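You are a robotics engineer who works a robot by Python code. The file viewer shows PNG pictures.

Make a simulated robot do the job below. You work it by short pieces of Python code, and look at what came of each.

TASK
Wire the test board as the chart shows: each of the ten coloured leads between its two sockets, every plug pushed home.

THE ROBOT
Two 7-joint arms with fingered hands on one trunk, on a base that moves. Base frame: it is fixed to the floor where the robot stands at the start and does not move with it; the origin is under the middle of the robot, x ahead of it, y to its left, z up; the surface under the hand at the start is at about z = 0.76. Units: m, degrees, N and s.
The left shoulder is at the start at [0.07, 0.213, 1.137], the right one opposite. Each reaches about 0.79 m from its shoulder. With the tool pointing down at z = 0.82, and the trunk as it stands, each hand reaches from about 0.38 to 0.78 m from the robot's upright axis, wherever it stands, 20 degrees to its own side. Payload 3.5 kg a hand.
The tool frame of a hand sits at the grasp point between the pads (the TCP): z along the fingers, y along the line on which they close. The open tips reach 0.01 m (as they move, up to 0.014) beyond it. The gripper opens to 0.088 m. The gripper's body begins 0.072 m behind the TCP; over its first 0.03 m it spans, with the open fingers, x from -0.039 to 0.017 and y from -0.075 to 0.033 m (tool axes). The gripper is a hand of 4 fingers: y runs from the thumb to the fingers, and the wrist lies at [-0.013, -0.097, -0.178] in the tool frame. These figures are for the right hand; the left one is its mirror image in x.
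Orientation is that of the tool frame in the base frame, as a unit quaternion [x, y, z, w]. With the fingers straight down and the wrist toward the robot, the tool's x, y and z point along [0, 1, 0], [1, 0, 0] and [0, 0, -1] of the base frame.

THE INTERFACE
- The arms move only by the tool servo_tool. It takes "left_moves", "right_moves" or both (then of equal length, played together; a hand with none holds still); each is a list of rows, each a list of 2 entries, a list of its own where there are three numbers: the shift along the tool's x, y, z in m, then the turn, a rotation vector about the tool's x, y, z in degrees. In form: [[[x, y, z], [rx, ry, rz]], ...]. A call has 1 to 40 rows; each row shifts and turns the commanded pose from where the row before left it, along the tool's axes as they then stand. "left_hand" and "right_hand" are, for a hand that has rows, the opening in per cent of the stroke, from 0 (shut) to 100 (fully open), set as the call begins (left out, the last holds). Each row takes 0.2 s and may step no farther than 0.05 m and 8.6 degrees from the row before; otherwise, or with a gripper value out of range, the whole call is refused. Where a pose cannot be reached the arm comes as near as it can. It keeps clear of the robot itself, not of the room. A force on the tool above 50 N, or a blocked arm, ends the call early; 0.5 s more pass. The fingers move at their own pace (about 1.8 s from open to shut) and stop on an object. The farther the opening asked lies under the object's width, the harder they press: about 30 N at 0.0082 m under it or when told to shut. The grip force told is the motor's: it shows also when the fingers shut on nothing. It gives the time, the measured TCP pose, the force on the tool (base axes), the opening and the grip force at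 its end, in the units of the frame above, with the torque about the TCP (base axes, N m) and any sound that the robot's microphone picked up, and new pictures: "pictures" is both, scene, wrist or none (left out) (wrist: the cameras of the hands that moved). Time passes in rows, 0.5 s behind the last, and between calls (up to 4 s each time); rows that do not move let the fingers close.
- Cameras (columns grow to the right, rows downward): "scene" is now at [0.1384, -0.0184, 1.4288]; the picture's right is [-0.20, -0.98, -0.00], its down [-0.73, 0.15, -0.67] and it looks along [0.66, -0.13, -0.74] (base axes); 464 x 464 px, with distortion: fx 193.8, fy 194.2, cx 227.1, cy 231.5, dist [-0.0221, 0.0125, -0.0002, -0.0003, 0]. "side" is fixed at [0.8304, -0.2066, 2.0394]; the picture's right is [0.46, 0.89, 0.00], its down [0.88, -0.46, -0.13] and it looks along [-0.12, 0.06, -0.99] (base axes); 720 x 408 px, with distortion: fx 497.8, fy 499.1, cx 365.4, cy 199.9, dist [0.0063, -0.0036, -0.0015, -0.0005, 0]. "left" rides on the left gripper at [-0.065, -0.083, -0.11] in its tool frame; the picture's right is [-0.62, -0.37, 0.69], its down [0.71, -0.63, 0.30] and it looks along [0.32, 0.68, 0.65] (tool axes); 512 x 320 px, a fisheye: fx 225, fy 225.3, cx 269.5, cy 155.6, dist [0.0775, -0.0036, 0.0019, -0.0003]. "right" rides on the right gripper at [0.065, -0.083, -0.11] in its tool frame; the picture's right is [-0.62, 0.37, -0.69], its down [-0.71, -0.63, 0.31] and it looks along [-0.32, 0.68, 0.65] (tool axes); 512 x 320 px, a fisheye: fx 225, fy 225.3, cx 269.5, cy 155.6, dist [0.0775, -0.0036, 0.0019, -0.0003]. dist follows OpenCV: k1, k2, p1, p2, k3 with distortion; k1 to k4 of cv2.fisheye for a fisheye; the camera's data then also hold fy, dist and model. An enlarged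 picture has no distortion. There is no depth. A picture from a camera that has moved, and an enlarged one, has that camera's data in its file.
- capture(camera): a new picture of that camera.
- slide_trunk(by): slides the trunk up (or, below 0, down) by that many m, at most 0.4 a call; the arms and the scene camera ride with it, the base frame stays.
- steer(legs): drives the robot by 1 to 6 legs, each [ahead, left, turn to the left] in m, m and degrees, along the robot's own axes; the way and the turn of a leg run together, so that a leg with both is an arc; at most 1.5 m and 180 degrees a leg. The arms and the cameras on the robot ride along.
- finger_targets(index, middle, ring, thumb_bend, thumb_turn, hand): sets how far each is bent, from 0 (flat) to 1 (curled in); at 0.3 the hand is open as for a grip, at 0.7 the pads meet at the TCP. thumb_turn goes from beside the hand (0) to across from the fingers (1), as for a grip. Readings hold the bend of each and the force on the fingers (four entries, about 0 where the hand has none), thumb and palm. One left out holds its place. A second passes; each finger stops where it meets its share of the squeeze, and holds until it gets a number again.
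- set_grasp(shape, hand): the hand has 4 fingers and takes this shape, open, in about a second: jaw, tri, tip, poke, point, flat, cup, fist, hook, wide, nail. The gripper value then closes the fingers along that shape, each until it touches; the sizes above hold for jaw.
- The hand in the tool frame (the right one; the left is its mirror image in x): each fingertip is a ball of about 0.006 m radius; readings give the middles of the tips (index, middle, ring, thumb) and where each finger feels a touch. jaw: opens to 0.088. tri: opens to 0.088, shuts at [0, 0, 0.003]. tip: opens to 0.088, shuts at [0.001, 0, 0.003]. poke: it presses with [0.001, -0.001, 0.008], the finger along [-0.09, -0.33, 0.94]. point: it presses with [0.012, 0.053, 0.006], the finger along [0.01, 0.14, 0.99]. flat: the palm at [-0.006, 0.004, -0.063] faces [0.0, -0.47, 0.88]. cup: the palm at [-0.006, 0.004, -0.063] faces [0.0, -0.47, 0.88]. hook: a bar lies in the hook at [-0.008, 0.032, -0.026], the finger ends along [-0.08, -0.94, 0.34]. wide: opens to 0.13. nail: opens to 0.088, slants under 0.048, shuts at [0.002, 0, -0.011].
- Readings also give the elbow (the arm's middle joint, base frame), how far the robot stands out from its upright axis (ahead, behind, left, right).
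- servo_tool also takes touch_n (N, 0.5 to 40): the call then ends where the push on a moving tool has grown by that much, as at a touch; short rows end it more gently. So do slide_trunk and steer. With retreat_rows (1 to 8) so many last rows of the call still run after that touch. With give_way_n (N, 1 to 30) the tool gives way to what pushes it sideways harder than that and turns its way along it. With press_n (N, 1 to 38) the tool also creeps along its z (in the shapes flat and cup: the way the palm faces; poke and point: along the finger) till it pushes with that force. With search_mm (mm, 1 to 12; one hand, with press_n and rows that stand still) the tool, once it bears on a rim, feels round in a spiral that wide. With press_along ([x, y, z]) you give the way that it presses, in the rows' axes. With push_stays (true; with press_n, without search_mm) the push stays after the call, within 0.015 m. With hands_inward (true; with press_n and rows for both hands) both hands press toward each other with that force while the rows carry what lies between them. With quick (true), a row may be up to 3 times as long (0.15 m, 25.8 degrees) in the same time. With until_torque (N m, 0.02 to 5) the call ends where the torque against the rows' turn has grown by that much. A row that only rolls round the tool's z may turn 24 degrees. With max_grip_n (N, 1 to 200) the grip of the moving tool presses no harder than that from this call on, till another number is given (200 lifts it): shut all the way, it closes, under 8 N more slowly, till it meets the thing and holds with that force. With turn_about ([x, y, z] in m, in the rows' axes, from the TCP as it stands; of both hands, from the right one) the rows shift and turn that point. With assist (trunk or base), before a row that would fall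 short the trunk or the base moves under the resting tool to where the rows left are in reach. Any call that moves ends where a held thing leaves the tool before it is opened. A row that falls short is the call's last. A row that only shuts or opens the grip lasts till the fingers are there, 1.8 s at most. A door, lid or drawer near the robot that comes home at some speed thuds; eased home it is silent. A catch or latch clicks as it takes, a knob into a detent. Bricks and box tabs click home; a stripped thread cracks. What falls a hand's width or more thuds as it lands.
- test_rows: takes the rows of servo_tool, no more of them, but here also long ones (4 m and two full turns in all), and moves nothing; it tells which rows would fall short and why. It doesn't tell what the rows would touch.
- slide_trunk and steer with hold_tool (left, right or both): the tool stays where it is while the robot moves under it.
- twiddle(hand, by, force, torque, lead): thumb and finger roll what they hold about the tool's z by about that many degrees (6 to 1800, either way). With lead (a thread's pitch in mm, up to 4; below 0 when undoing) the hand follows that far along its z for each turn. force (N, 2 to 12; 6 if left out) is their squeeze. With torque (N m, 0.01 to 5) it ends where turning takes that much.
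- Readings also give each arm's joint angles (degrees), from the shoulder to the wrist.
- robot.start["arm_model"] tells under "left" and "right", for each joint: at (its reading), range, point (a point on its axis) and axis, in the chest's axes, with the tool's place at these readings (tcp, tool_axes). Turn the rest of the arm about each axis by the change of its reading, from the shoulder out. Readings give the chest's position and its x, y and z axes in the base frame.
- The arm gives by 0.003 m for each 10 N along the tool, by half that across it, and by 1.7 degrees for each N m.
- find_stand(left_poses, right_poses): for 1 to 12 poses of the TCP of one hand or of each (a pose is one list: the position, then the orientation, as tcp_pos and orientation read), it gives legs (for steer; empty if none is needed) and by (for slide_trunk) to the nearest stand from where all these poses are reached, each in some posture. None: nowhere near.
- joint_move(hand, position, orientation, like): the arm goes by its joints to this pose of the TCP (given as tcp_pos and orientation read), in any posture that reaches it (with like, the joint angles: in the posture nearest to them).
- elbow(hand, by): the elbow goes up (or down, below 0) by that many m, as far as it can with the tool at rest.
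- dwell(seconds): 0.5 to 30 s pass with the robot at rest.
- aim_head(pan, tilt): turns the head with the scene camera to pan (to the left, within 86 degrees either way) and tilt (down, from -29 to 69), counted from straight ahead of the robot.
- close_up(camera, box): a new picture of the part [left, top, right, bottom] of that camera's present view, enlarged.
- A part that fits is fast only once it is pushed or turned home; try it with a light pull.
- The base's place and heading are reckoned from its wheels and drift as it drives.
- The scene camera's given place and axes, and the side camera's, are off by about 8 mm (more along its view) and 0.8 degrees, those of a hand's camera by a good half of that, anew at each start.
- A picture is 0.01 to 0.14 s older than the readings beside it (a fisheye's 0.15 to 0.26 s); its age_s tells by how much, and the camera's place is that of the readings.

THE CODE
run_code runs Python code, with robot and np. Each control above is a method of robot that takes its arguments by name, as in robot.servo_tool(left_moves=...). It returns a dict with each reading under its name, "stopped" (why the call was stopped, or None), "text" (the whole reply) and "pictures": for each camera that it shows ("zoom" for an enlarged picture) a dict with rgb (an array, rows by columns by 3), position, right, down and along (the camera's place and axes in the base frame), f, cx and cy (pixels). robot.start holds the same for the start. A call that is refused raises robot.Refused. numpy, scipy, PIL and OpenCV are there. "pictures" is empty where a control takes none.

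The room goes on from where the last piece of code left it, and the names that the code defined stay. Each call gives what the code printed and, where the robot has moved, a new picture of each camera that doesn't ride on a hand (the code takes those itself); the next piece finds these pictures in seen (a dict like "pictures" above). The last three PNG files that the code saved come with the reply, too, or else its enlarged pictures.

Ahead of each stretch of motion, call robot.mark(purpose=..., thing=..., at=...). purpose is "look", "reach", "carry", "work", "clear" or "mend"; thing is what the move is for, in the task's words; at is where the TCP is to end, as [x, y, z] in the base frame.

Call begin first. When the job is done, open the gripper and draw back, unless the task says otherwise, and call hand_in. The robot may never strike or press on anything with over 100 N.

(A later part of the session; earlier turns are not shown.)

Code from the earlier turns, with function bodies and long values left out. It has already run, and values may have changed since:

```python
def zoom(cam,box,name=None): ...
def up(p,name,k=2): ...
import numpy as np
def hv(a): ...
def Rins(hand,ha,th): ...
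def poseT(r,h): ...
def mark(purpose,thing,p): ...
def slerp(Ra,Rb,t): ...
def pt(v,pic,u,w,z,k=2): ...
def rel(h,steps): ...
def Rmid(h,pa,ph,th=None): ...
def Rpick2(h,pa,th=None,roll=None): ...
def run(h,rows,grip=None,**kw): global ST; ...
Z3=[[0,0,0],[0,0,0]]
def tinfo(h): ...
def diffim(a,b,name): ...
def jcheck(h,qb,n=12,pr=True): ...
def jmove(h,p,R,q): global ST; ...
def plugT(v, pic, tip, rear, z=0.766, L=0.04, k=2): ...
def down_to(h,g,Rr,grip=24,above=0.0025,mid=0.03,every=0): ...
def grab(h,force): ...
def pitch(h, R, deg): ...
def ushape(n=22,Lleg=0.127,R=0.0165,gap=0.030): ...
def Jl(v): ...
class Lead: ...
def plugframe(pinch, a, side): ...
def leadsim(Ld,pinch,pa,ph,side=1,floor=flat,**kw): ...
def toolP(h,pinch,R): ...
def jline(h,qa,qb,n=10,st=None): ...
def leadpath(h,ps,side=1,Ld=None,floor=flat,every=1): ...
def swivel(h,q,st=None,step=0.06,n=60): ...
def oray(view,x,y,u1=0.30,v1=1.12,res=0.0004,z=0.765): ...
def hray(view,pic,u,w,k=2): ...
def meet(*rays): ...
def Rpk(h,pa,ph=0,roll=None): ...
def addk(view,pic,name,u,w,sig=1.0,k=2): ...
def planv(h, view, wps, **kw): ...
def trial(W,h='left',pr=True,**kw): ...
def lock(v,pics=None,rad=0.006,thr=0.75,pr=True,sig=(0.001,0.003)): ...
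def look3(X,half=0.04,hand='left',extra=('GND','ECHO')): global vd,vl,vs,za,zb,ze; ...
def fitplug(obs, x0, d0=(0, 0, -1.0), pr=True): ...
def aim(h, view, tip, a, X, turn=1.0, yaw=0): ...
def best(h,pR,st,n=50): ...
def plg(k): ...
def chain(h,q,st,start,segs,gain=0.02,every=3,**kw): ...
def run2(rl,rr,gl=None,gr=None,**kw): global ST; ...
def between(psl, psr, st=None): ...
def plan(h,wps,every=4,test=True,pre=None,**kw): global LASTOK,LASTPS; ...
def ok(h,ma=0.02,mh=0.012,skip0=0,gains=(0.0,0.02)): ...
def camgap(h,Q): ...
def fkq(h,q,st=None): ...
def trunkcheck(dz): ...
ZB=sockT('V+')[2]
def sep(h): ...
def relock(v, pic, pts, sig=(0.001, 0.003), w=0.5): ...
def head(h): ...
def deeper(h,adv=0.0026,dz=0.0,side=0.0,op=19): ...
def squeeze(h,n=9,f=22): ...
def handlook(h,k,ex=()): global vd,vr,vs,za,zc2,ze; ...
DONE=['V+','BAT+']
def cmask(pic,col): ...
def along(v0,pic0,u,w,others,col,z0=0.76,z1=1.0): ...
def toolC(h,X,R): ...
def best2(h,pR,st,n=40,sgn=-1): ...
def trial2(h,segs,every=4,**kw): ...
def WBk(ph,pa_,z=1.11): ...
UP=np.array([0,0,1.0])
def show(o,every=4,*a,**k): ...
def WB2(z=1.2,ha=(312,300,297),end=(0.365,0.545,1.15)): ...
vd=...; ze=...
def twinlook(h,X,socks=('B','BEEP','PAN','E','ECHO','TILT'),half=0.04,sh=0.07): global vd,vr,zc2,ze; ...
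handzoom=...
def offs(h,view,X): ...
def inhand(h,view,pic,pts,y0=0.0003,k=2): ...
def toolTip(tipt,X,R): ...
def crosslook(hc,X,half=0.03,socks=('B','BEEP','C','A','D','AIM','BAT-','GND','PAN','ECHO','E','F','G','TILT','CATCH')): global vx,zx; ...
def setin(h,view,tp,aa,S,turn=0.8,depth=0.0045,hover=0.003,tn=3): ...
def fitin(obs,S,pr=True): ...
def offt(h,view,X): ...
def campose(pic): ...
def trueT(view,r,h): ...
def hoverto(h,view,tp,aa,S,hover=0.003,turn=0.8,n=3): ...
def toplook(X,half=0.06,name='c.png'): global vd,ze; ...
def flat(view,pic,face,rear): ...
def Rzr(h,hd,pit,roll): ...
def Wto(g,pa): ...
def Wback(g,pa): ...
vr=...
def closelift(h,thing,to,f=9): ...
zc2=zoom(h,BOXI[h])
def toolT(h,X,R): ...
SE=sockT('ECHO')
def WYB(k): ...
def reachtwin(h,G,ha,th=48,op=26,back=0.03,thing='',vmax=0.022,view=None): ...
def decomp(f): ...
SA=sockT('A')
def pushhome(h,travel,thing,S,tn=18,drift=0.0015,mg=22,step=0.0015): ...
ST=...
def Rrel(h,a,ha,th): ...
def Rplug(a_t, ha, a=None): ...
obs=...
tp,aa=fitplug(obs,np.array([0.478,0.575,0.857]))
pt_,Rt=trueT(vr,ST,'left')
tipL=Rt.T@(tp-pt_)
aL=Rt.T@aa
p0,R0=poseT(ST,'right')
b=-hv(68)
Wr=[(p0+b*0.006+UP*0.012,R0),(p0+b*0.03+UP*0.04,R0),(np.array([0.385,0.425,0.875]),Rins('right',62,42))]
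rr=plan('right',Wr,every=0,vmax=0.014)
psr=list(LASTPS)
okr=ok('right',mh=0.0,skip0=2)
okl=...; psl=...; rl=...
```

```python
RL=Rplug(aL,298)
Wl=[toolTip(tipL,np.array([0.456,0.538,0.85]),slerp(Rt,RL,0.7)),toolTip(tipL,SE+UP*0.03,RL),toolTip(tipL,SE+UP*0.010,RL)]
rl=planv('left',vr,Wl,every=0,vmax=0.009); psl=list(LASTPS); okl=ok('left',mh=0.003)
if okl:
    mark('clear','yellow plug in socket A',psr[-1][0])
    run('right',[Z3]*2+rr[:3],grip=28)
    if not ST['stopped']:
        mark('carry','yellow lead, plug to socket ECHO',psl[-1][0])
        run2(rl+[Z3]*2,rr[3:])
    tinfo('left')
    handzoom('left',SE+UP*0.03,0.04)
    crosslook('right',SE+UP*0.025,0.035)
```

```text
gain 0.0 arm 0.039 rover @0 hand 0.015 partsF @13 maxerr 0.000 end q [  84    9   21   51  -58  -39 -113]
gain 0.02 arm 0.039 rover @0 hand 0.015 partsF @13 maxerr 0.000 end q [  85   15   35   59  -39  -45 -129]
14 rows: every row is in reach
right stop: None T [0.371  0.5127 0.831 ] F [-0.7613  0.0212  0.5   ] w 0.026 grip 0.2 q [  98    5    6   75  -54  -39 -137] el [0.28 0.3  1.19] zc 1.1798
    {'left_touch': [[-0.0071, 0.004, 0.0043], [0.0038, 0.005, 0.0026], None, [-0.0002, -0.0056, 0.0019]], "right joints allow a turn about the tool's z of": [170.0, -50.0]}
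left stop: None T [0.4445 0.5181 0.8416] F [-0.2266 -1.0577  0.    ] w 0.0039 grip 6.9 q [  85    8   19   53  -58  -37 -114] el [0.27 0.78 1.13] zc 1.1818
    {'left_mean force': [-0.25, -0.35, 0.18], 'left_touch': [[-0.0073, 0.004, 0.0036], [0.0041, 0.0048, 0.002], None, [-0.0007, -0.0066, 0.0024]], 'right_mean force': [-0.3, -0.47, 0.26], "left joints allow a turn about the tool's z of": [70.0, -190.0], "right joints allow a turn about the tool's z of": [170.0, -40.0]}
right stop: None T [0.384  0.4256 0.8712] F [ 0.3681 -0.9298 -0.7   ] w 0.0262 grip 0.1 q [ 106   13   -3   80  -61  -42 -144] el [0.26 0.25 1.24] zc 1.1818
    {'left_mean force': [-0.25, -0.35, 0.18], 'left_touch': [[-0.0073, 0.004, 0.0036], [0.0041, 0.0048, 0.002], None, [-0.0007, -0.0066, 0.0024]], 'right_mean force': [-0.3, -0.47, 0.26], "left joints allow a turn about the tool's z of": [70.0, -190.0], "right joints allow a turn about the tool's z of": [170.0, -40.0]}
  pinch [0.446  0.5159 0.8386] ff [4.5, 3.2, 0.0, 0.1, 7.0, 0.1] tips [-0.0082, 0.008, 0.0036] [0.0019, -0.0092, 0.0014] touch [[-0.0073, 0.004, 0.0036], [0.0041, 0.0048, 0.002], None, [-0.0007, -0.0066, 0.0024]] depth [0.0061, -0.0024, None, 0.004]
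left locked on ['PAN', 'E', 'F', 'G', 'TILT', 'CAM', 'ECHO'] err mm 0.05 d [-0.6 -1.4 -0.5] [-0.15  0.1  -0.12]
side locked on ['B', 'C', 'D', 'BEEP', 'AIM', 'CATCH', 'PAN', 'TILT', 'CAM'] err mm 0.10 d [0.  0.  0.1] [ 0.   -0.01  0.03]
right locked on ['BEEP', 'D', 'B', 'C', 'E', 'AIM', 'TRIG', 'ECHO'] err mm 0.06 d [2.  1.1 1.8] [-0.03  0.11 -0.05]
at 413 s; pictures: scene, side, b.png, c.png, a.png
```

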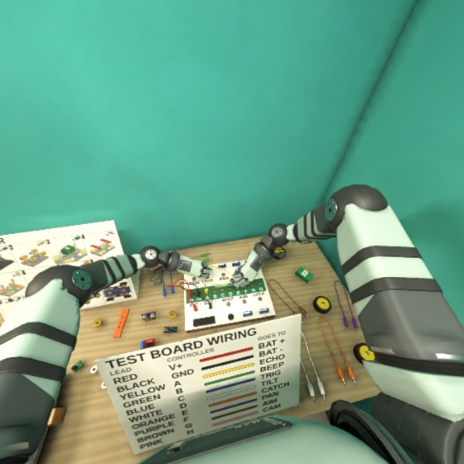

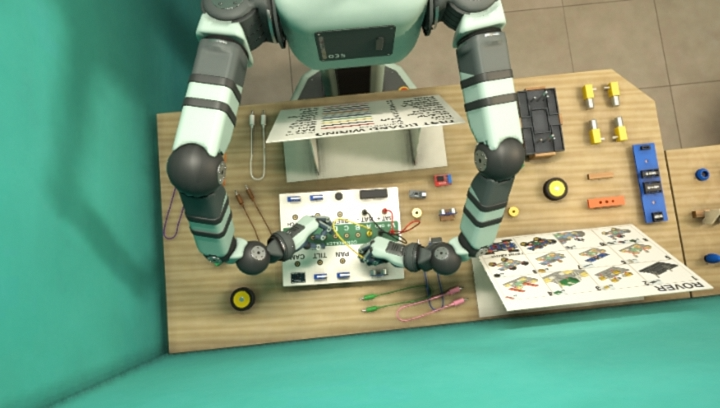

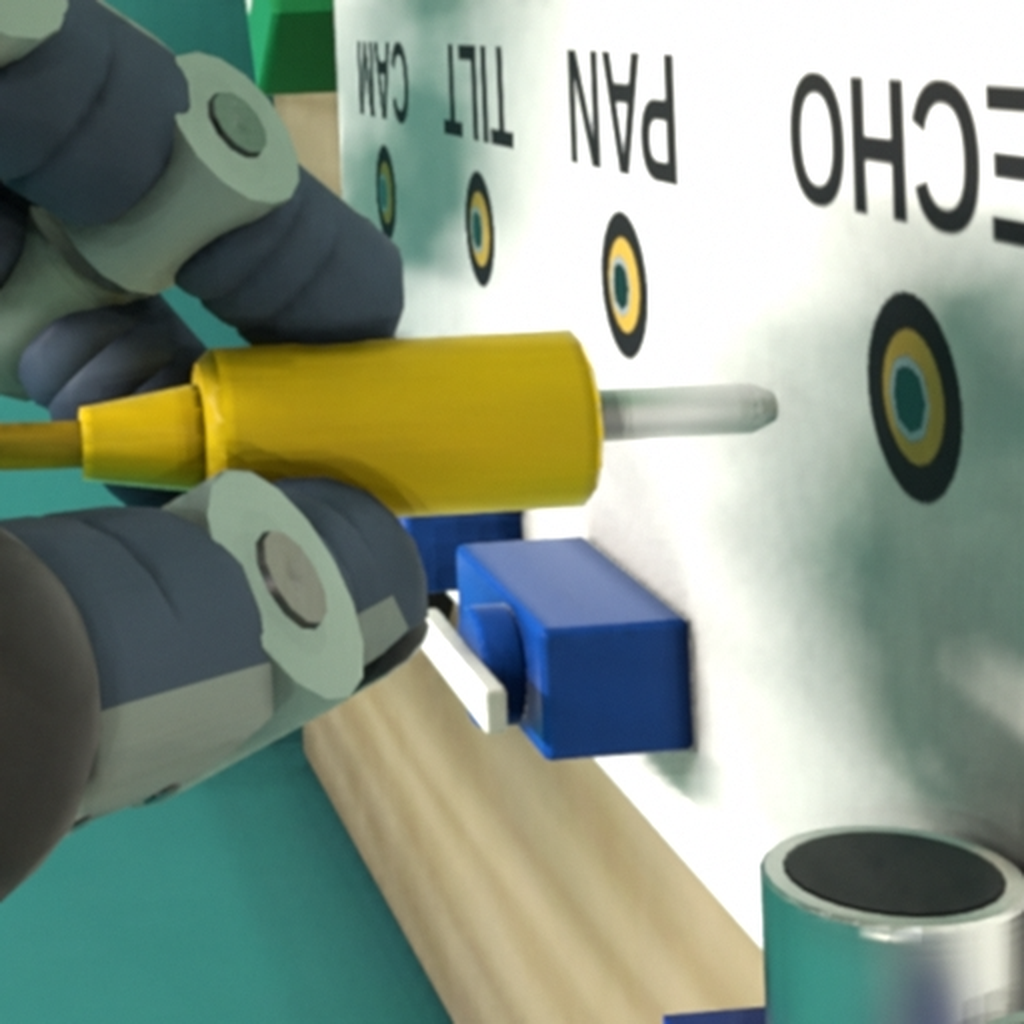

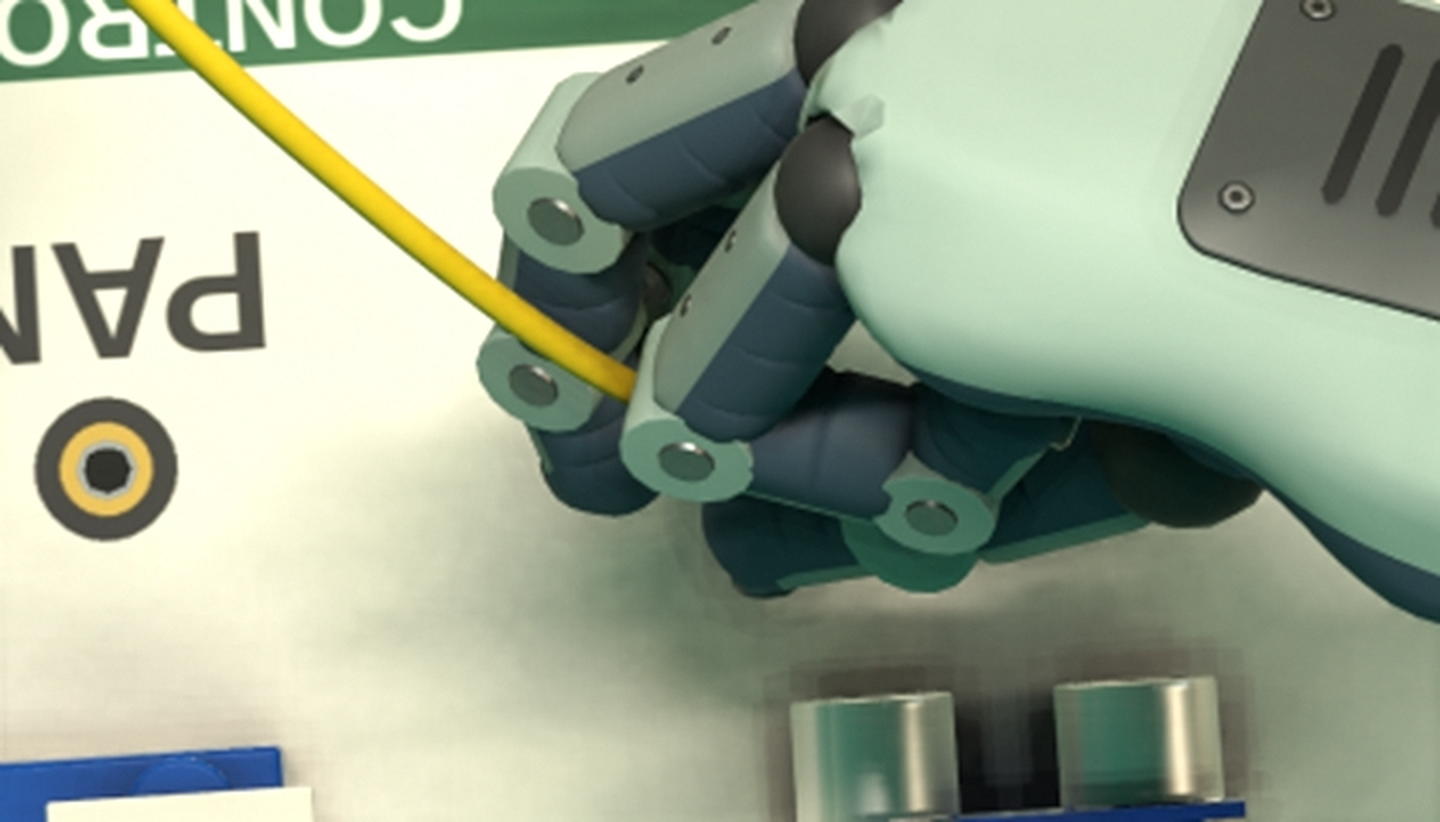

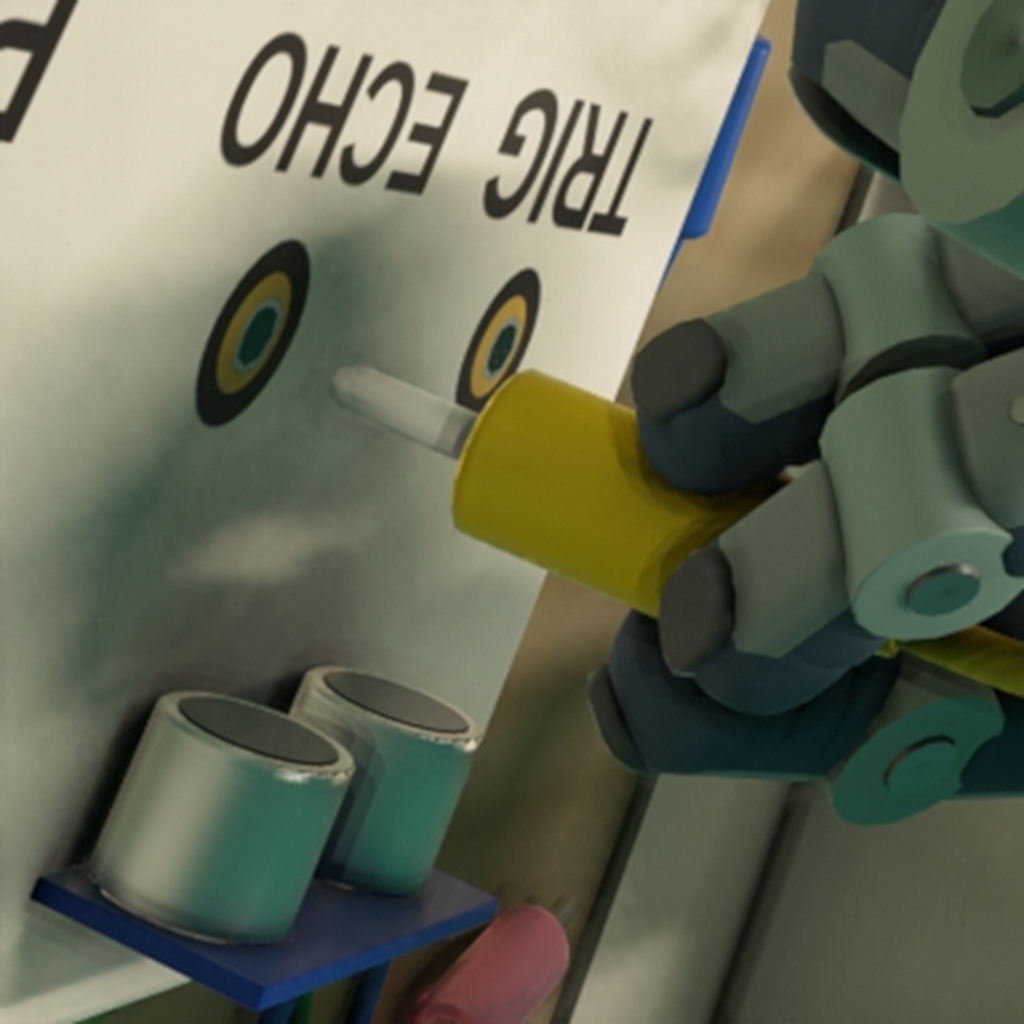

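```python
obs=[(vr,zc2,'tip',777,406),(vr,zc2,'face',580,416),(vr,zc2,'rear',212,428),(vr,zc2,'boot',84,445),(vx,zx,'tip',333,380),(vx,zx,'face',490,448)]
tp,aa=fitplug(obs,SE+UP*0.01)
print((tp-SE)*1000)
pt_,Rt=trueT(vr,ST,'left'); print((pt_+Rt@tipL-SE)*1000,Rt@aL)
print(pt(vr,zc2,910,397,ZB)-SE, pt(vx,zx,257,336,ZB)-SE)
z=zoom('scene',[175,230,275,330]); up(z,'a.png',2)
z=zoom('side',[295,185,415,285]); up(z,'b.png',2)
```

```text
plug tip [0.4445 0.5165 0.8063] dir [ 0.004  0.033 -0.999] tilt 1.9 heading 83 max res mm 0.40
[ 0.5037 -2.2838  8.809 ]
[-0.0195 -2.2653  9.0782] [-0.0015 -0.0059 -1.    ]
[ 0.     -0.0001  0.    ] [0.0003 0.0006 0.    ]
at 413 s; pictures: a.png, b.png
```

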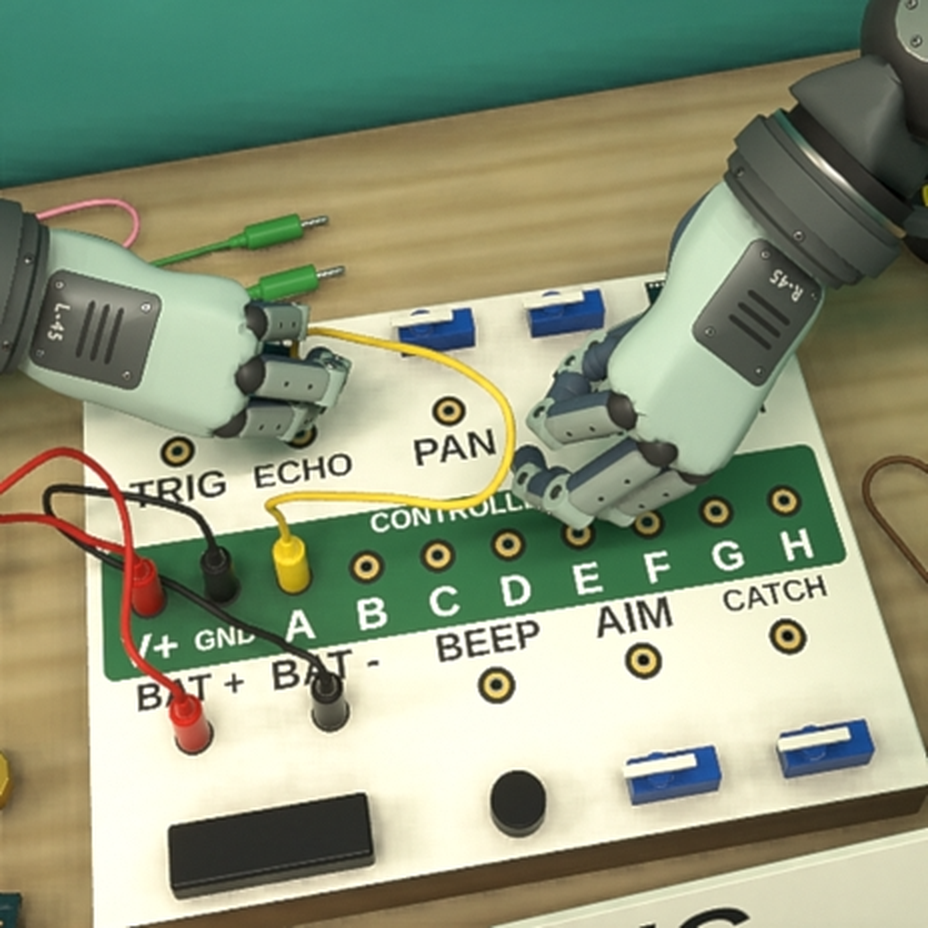

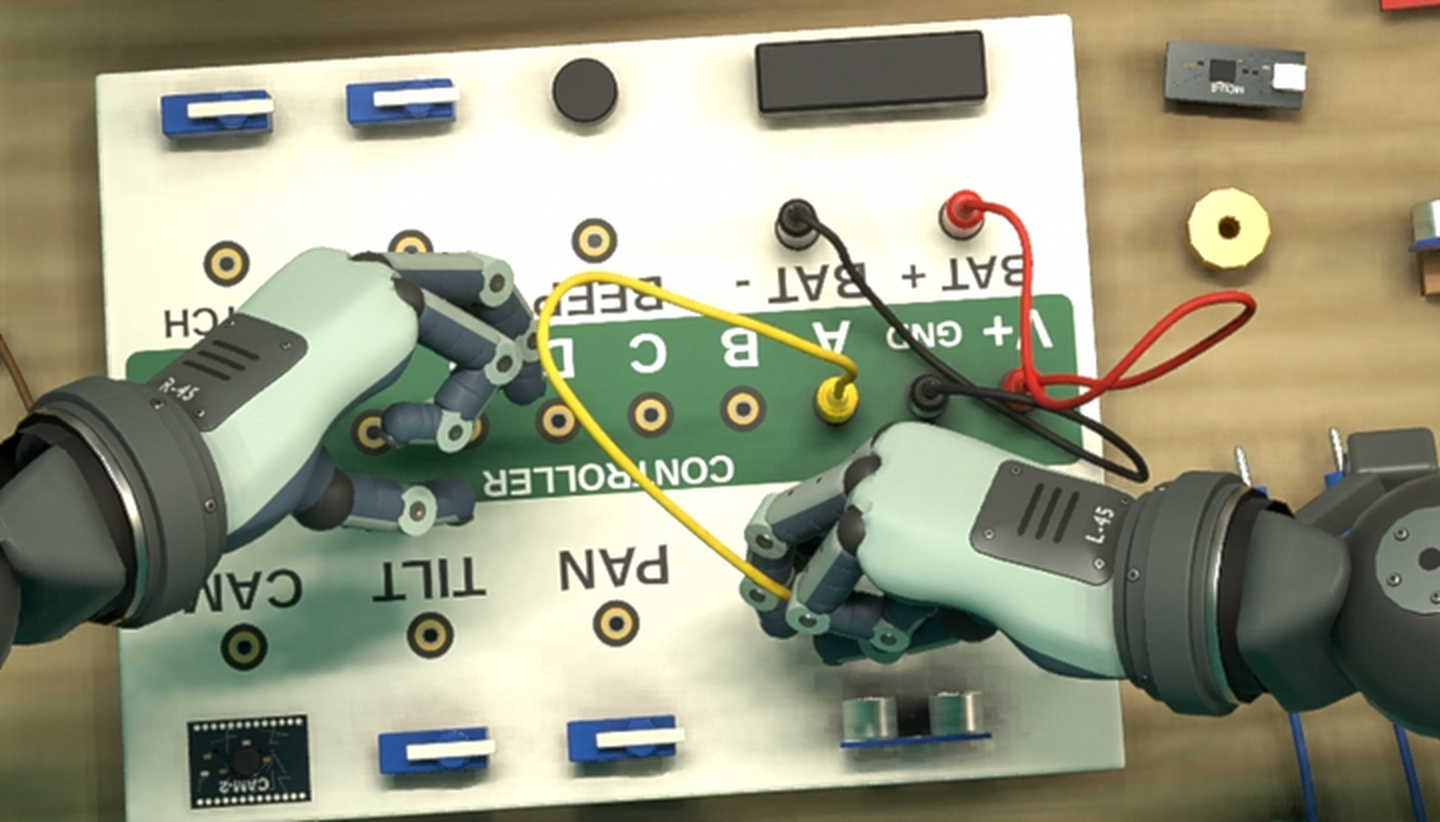

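```python
rows=hoverto('left',vr,tp,aa,SE,hover=0.0025,turn=0.4,n=3)
run('left',rows+[Z3]*2)
tinfo('left')
handzoom('left',SE+UP*0.03,0.04)
crosslook('right',SE+UP*0.025,0.035)
```

```text
move [-0.5  2.7 -6.3]
left stop: None T [0.4432 0.5198 0.8361] F [0.6895 0.7032 0.1   ] w 0.0039 grip 7.5 q [  83    9   20   51  -59  -38 -114] el [0.27 0.78 1.12] zc 1.1818
    {'left_mean force': [0.09, 0.23, -0.05], 'left_touch': [[-0.007, 0.0043, 0.0038], [0.0036, 0.005, 0.0022], None, [0.0006, -0.0062, 0.002]], 'right_mean force': [0.28, -0.12, -0.14], "left joints allow a turn about the tool's z of": [70.0, -190.0]}
  pinch [0.4447 0.5176 0.8331] ff [4.5, 3.1, 0.1, 0.0, 7.1, 0.1] tips [-0.0082, 0.008, 0.0036] [0.0019, -0.0092, 0.0014] touch [[-0.007, 0.0043, 0.0038], [0.0036, 0.005, 0.0022], None, [0.0006, -0.0062, 0.002]] depth [0.0059, -0.0021, None, 0.0029]
left locked on ['ECHO'] err mm 0.01 d [-0.2 -0.4  1.2] [-0.09  0.02 -0.01]
side locked on ['B', 'C', 'BEEP', 'AIM', 'CATCH', 'PAN', 'TILT', 'CAM'] err mm 0.09 d [0. 0. 0.] [ 0.   -0.01  0.03]
right locked on ['B', 'C', 'BEEP', 'D', 'E', 'AIM', 'ECHO'] err mm 0.06 d [1.9 1.2 1.7] [ 0.    0.11 -0.06]
at 414 s; pictures: scene, side, b.png, c.png, a.png
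```

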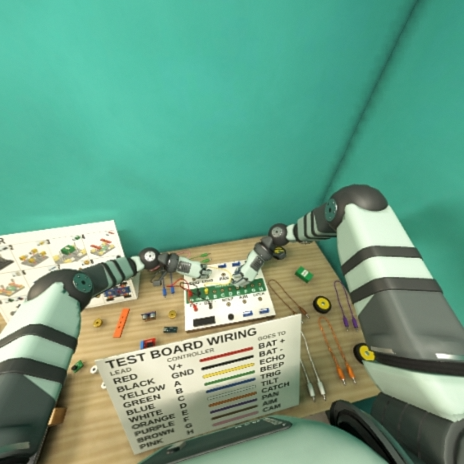

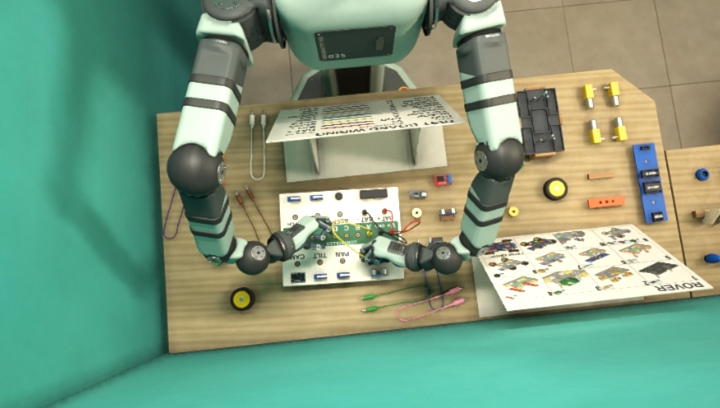

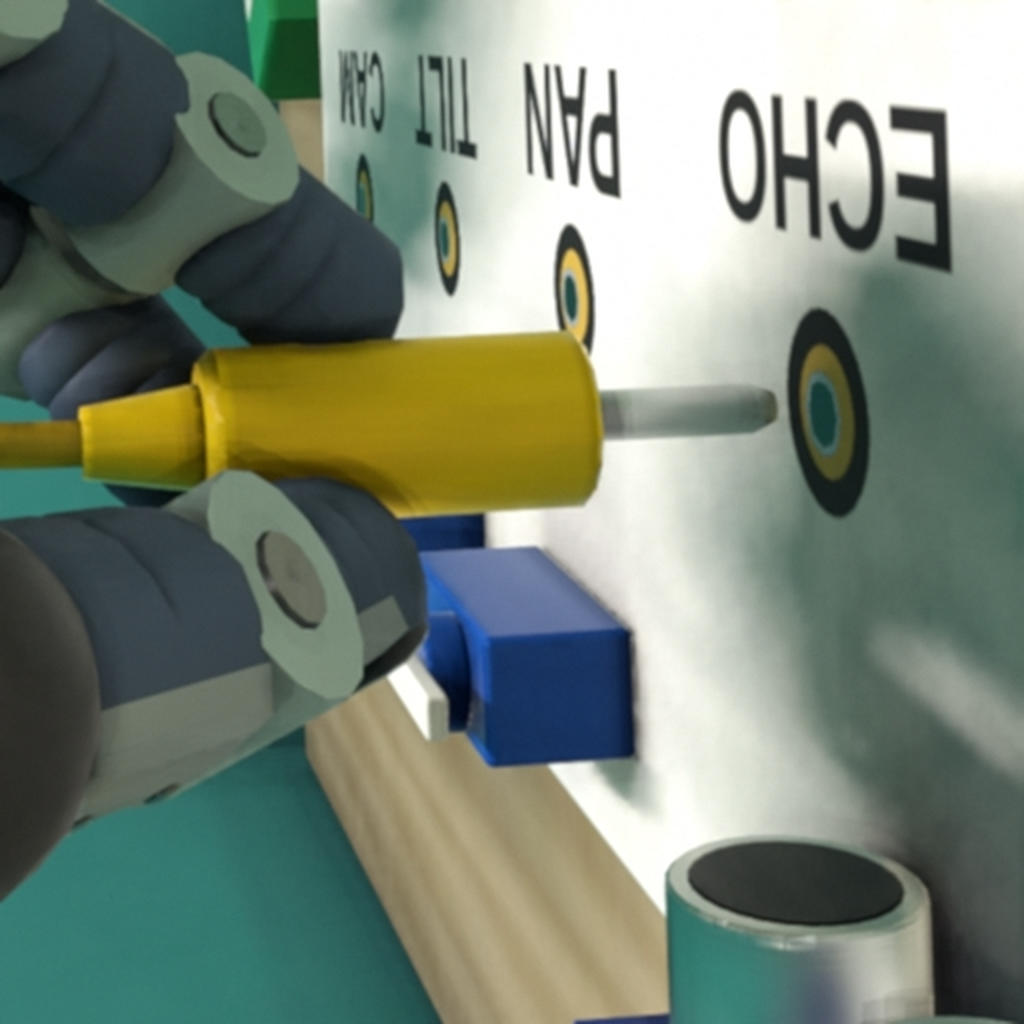

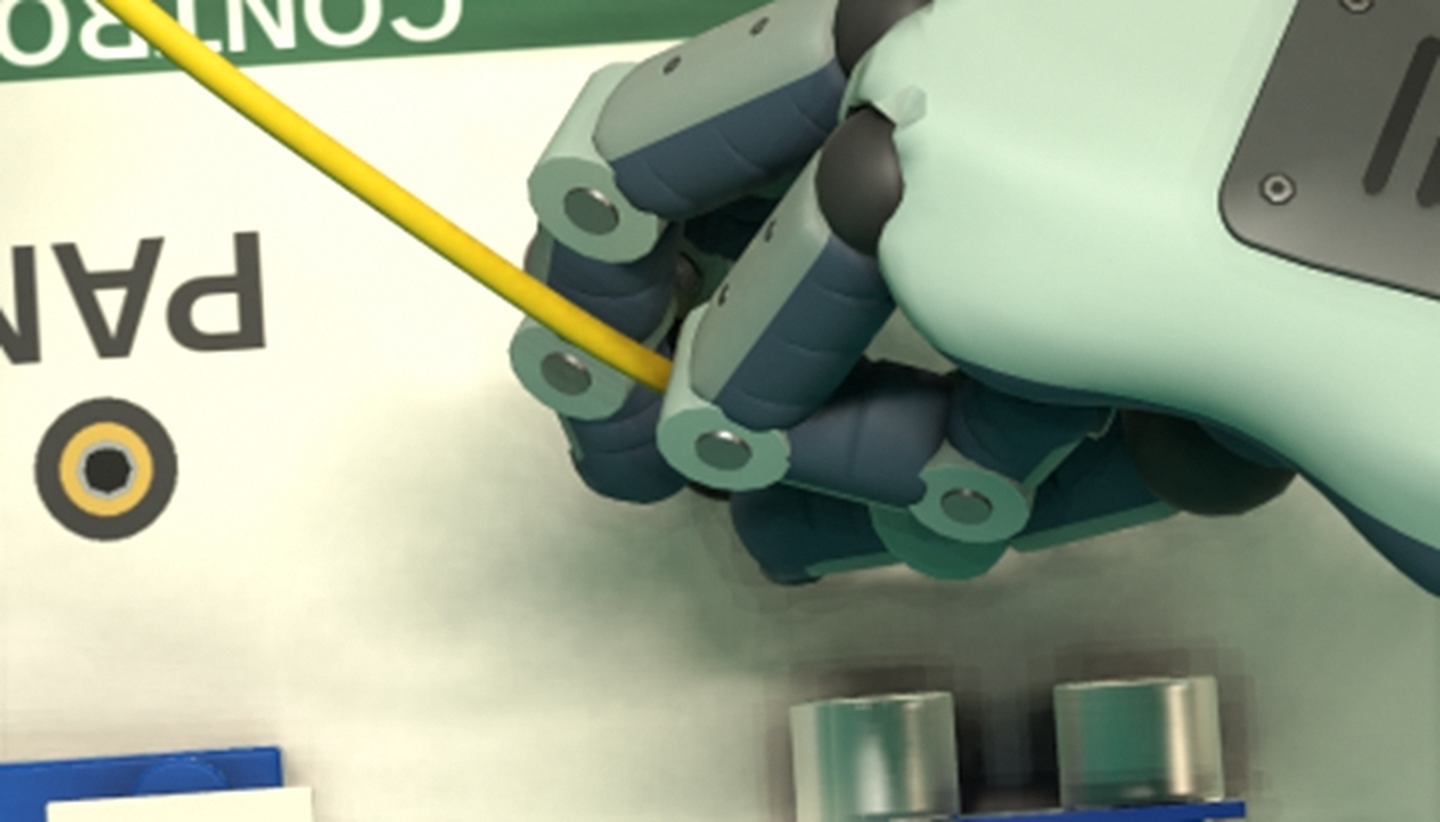

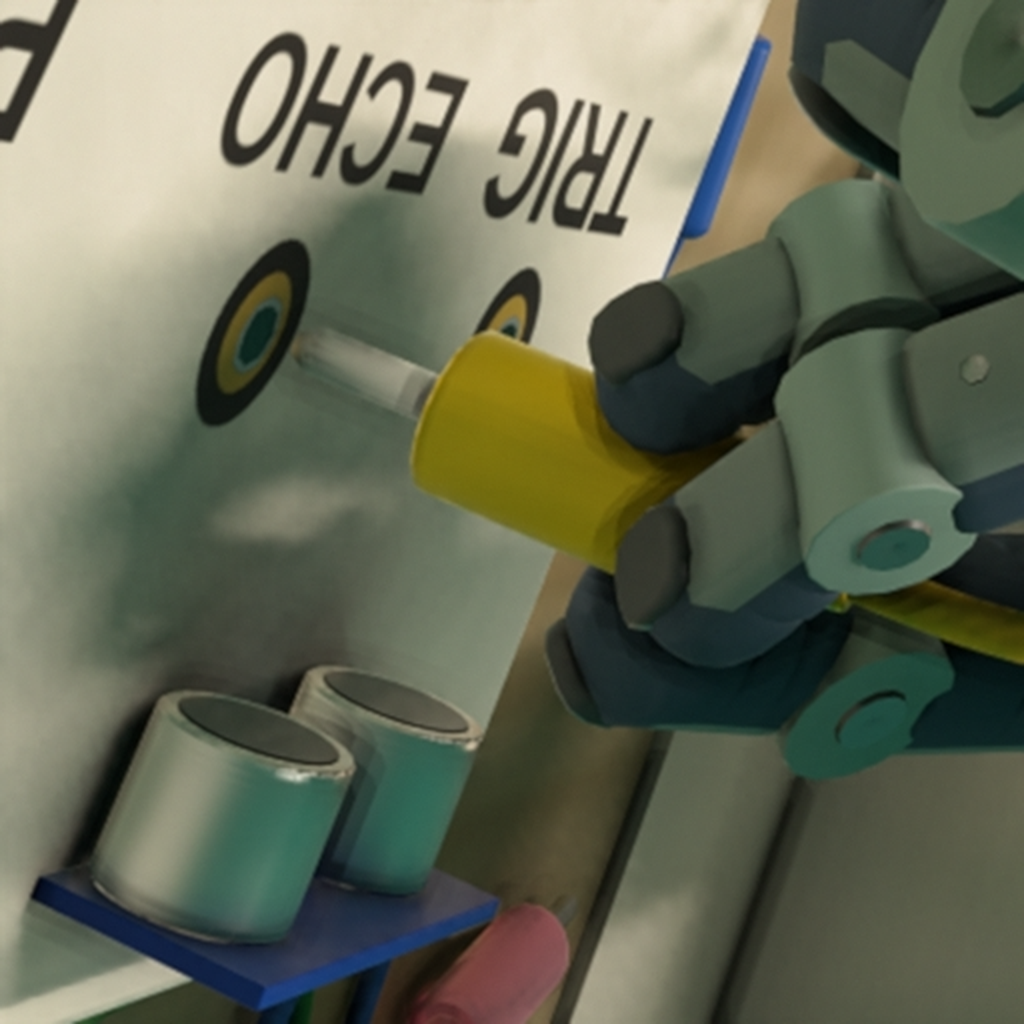

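```python
OTHER={'left':'right','right':'left'}
def looks(h,S,cross=True,dz=0.025):
    handzoom(h,S+UP*(dz+0.005),0.04)
    if cross: crosslook(OTHER[h],S+UP*dz,0.035)
def seat(h,tp,S,thing,depth=0.009,tol=0.0018,tn=8,**kw):
    e=S-tp; print('offset mm',np.round(e*1000,1))
    if np.linalg.norm(e[:2])>tol: print('NOT SET'); return False
    L=-e[2]+depth-0.0003; n=int(np.ceil(L/0.0015))
    mark('work',thing,S+UP*0.023)
    run(h,rel(h,[(e[0],e[1],-0.0003)]+[(0,0,-L/n)]*n)+[Z3],touch_n=tn,**kw)
    tinfo(h); return True
relock(vr,zc2,{'ECHO':(822,413),'PAN':(571,296),'TILT':(445,238)})
obs=[(vr,zc2,'tip',777,406),(vr,zc2,'face',580,416),(vr,zc2,'rear',212,428),(vr,zc2,'boot',84,445),(vx,zx,'tip',295,343),(vx,zx,'face',450,409)]
tp,aa=fitplug(obs,SE+UP*0.003)
if seat('left',tp,SE,'yellow plug into socket ECHO'): looks('left',SE)
```

```text
relock left [-0.5 -0.1  0.8] [-0.17  0.07  0.08] {'ECHO': [0.0, -0.3], 'PAN': [-0.0, 0.4], 'TILT': [-0.2, -0.0]}
plug tip [0.4435 0.519  0.8012] dir [ 0.001  0.024 -1.   ] tilt 1.4 heading 88 max res mm 0.42
offset mm [ 0.5 -0.2 -3.6]
left stop: None T [0.445  0.5188 0.824 ] F [-0.5036 -0.6296  4.    ] w 0.003 grip 10.4 q [  80    9   23   46  -59  -41 -113] el [0.27 0.78 1.1 ] zc 1.1814
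    {'left_touch': [[-0.0065, 0.0037, 0.0041], [0.0043, 0.0047, 0.0017], None, [0.0013, -0.0048, 0.0014]], "left joints allow a turn about the tool's z of": [80.0, -200.0]}
  pinch [0.4465 0.5166 0.821 ] ff [6.6, 5.4, 0.0, 0.0, 9.1, 0.0] tips [-0.0094, 0.0085, 0.0049] [0.0016, -0.0077, 0.002] touch [[-0.0065, 0.0037, 0.0041], [0.0043, 0.0047, 0.0017], None, [0.0013, -0.0048, 0.0014]] depth [0.006, -0.0028, None, 0.0016]
left locked on ['ECHO'] err mm 0.00 d [-0.7 -0.   0.5] [-0.04  0.02 -0.05]
side locked on ['B', 'C', 'BEEP', 'CATCH', 'PAN', 'TILT', 'CAM'] err mm 0.06 d [0.  0.  0.1] [ 0.   -0.01  0.02]
right locked on ['BEEP', 'B', 'C', 'D', 'E', 'AIM', 'ECHO'] err mm 0.05 d [1.8 1.1 1.6] [ 0.01  0.08 -0.04]
at 416 s; pictures: scene, side, b.png, c.png, a.png
```

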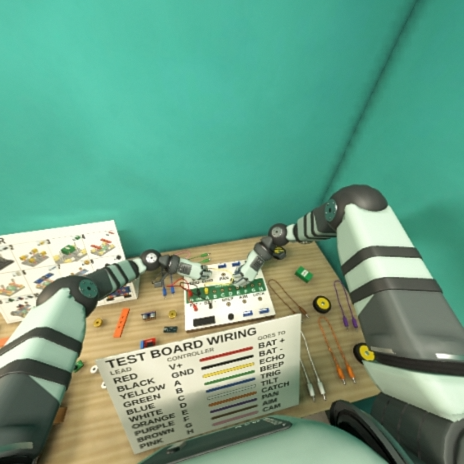

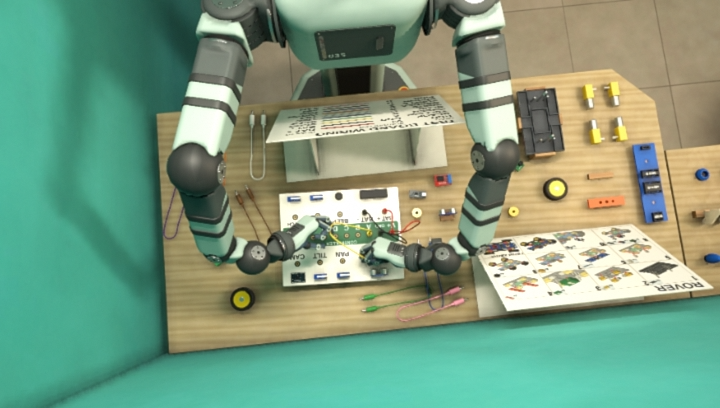

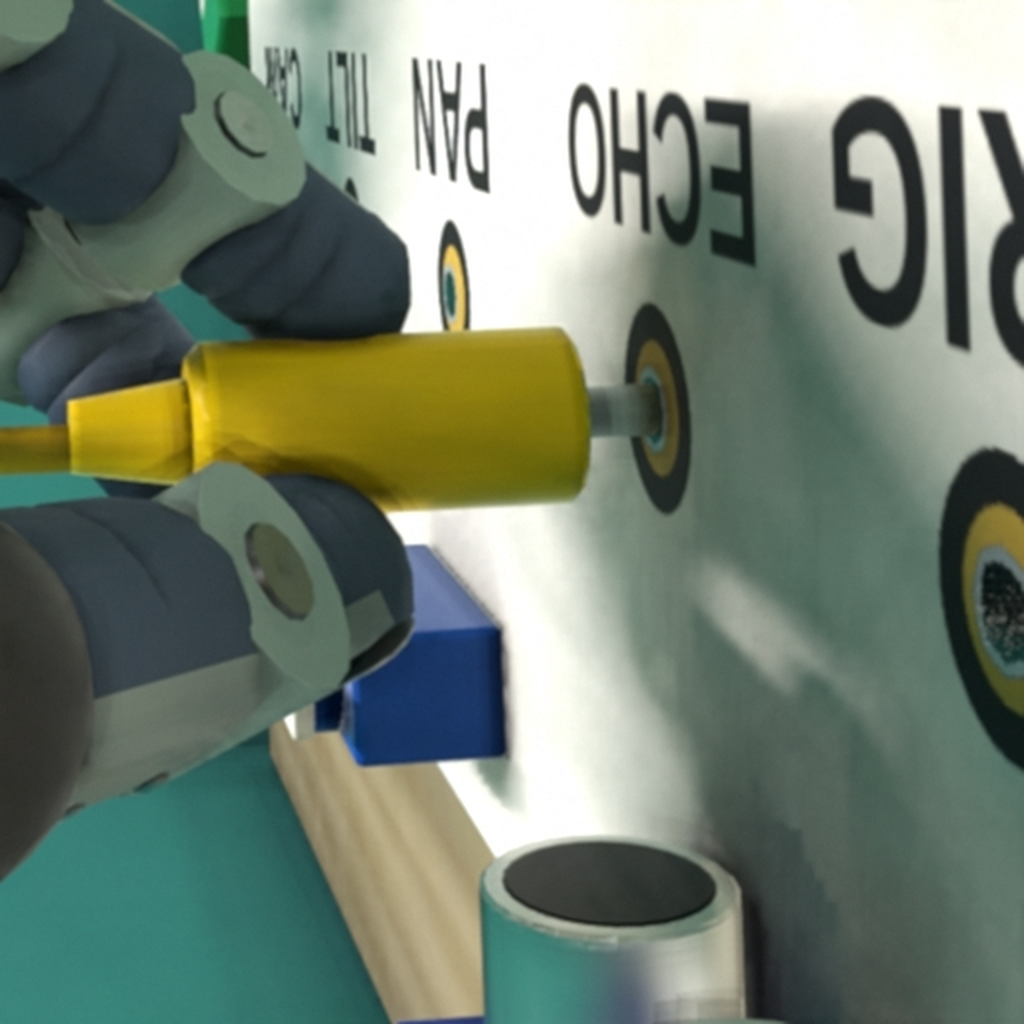

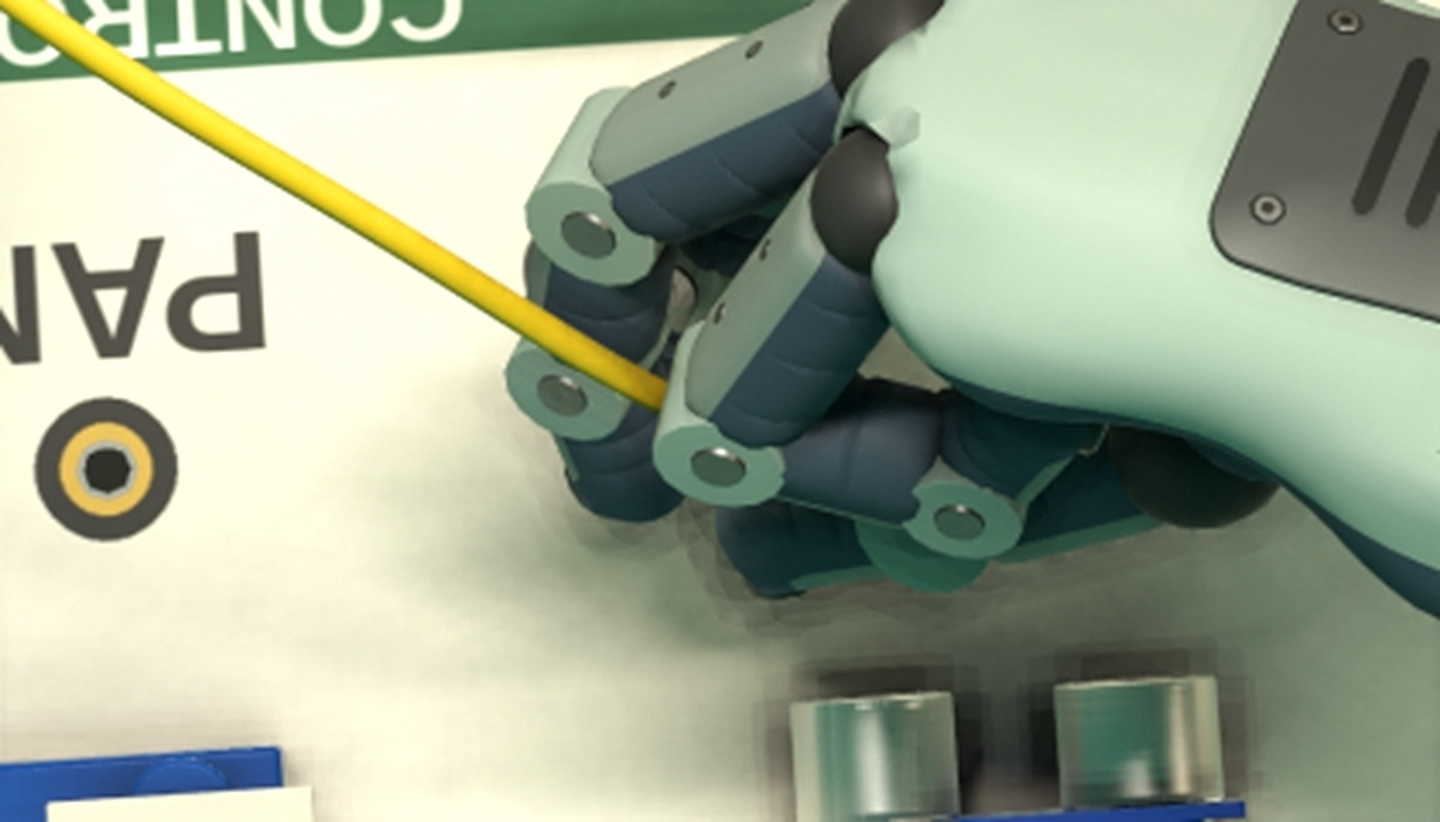

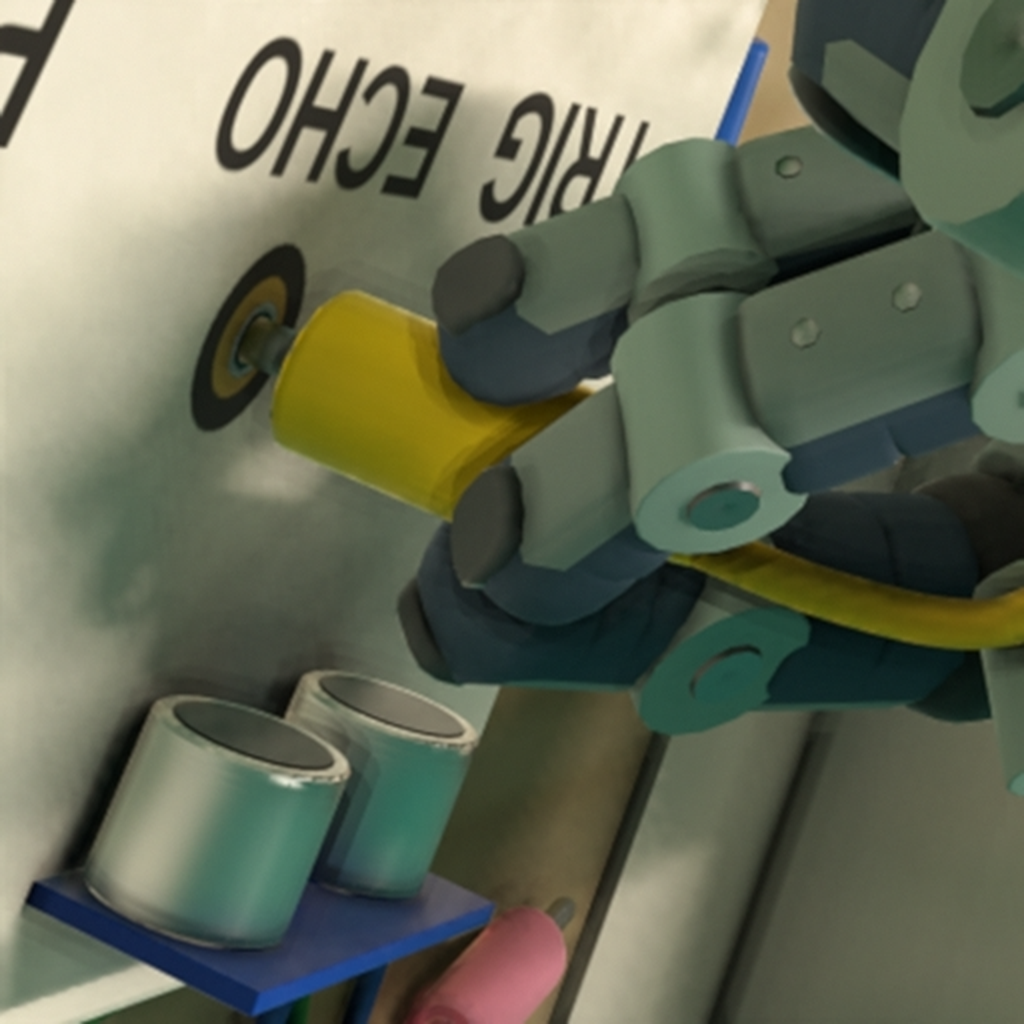

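```python
pushhome('left',0.012,'yellow plug in socket ECHO',SE,tn=13,drift=0.0015,mg=15)
looks('left',SE,dz=0.02)
```

```text
left stop: None T [0.4433 0.5205 0.8156] F [ 0.2171 -1.6349 12.4   ] w 0.0032 grip 15.2 q [  77    9   24   44  -59  -42 -114] el [0.26 0.78 1.09] zc 1.181
    {'left_touch': [[-0.0062, 0.0061, 0.0043], [0.006, 0.0065, 0.0007], None, [0.0018, -0.0029, 0.0013]], "left joints allow a turn about the tool's z of": [80.0, -200.0], 'heard': 'snap'}
HEARD snap
  pinch [0.4448 0.5182 0.8126] ff [11.3, 8.4, 0.0, 0.1, 14.0, 0.1] tips [-0.0077, 0.0097, 0.0044] [0.0032, -0.0056, 0.0006] touch [[-0.0062, 0.0061, 0.0043], [0.006, 0.0065, 0.0007], None, [0.0018, -0.0029, 0.0013]] depth [0.0053, -0.0051, None, 0.0006]
left locked on ['TRIG'] err mm 0.00 d [-1.3 -0.1  0.7] [-0.03  0.02 -0.05]
side locked on ['B', 'C', 'D', 'BEEP', 'CATCH', 'PAN', 'TILT', 'CAM'] err mm 0.06 d [0.  0.  0.1] [ 0.   -0.01  0.02]
right locked on ['BEEP', 'B', 'C', 'D', 'E', 'AIM'] err mm 0.04 d [3.1 0.2 0.1] [ 0.02  0.2  -0.01]
at 418 s; pictures: scene, side, b.png, c.png, a.png
```

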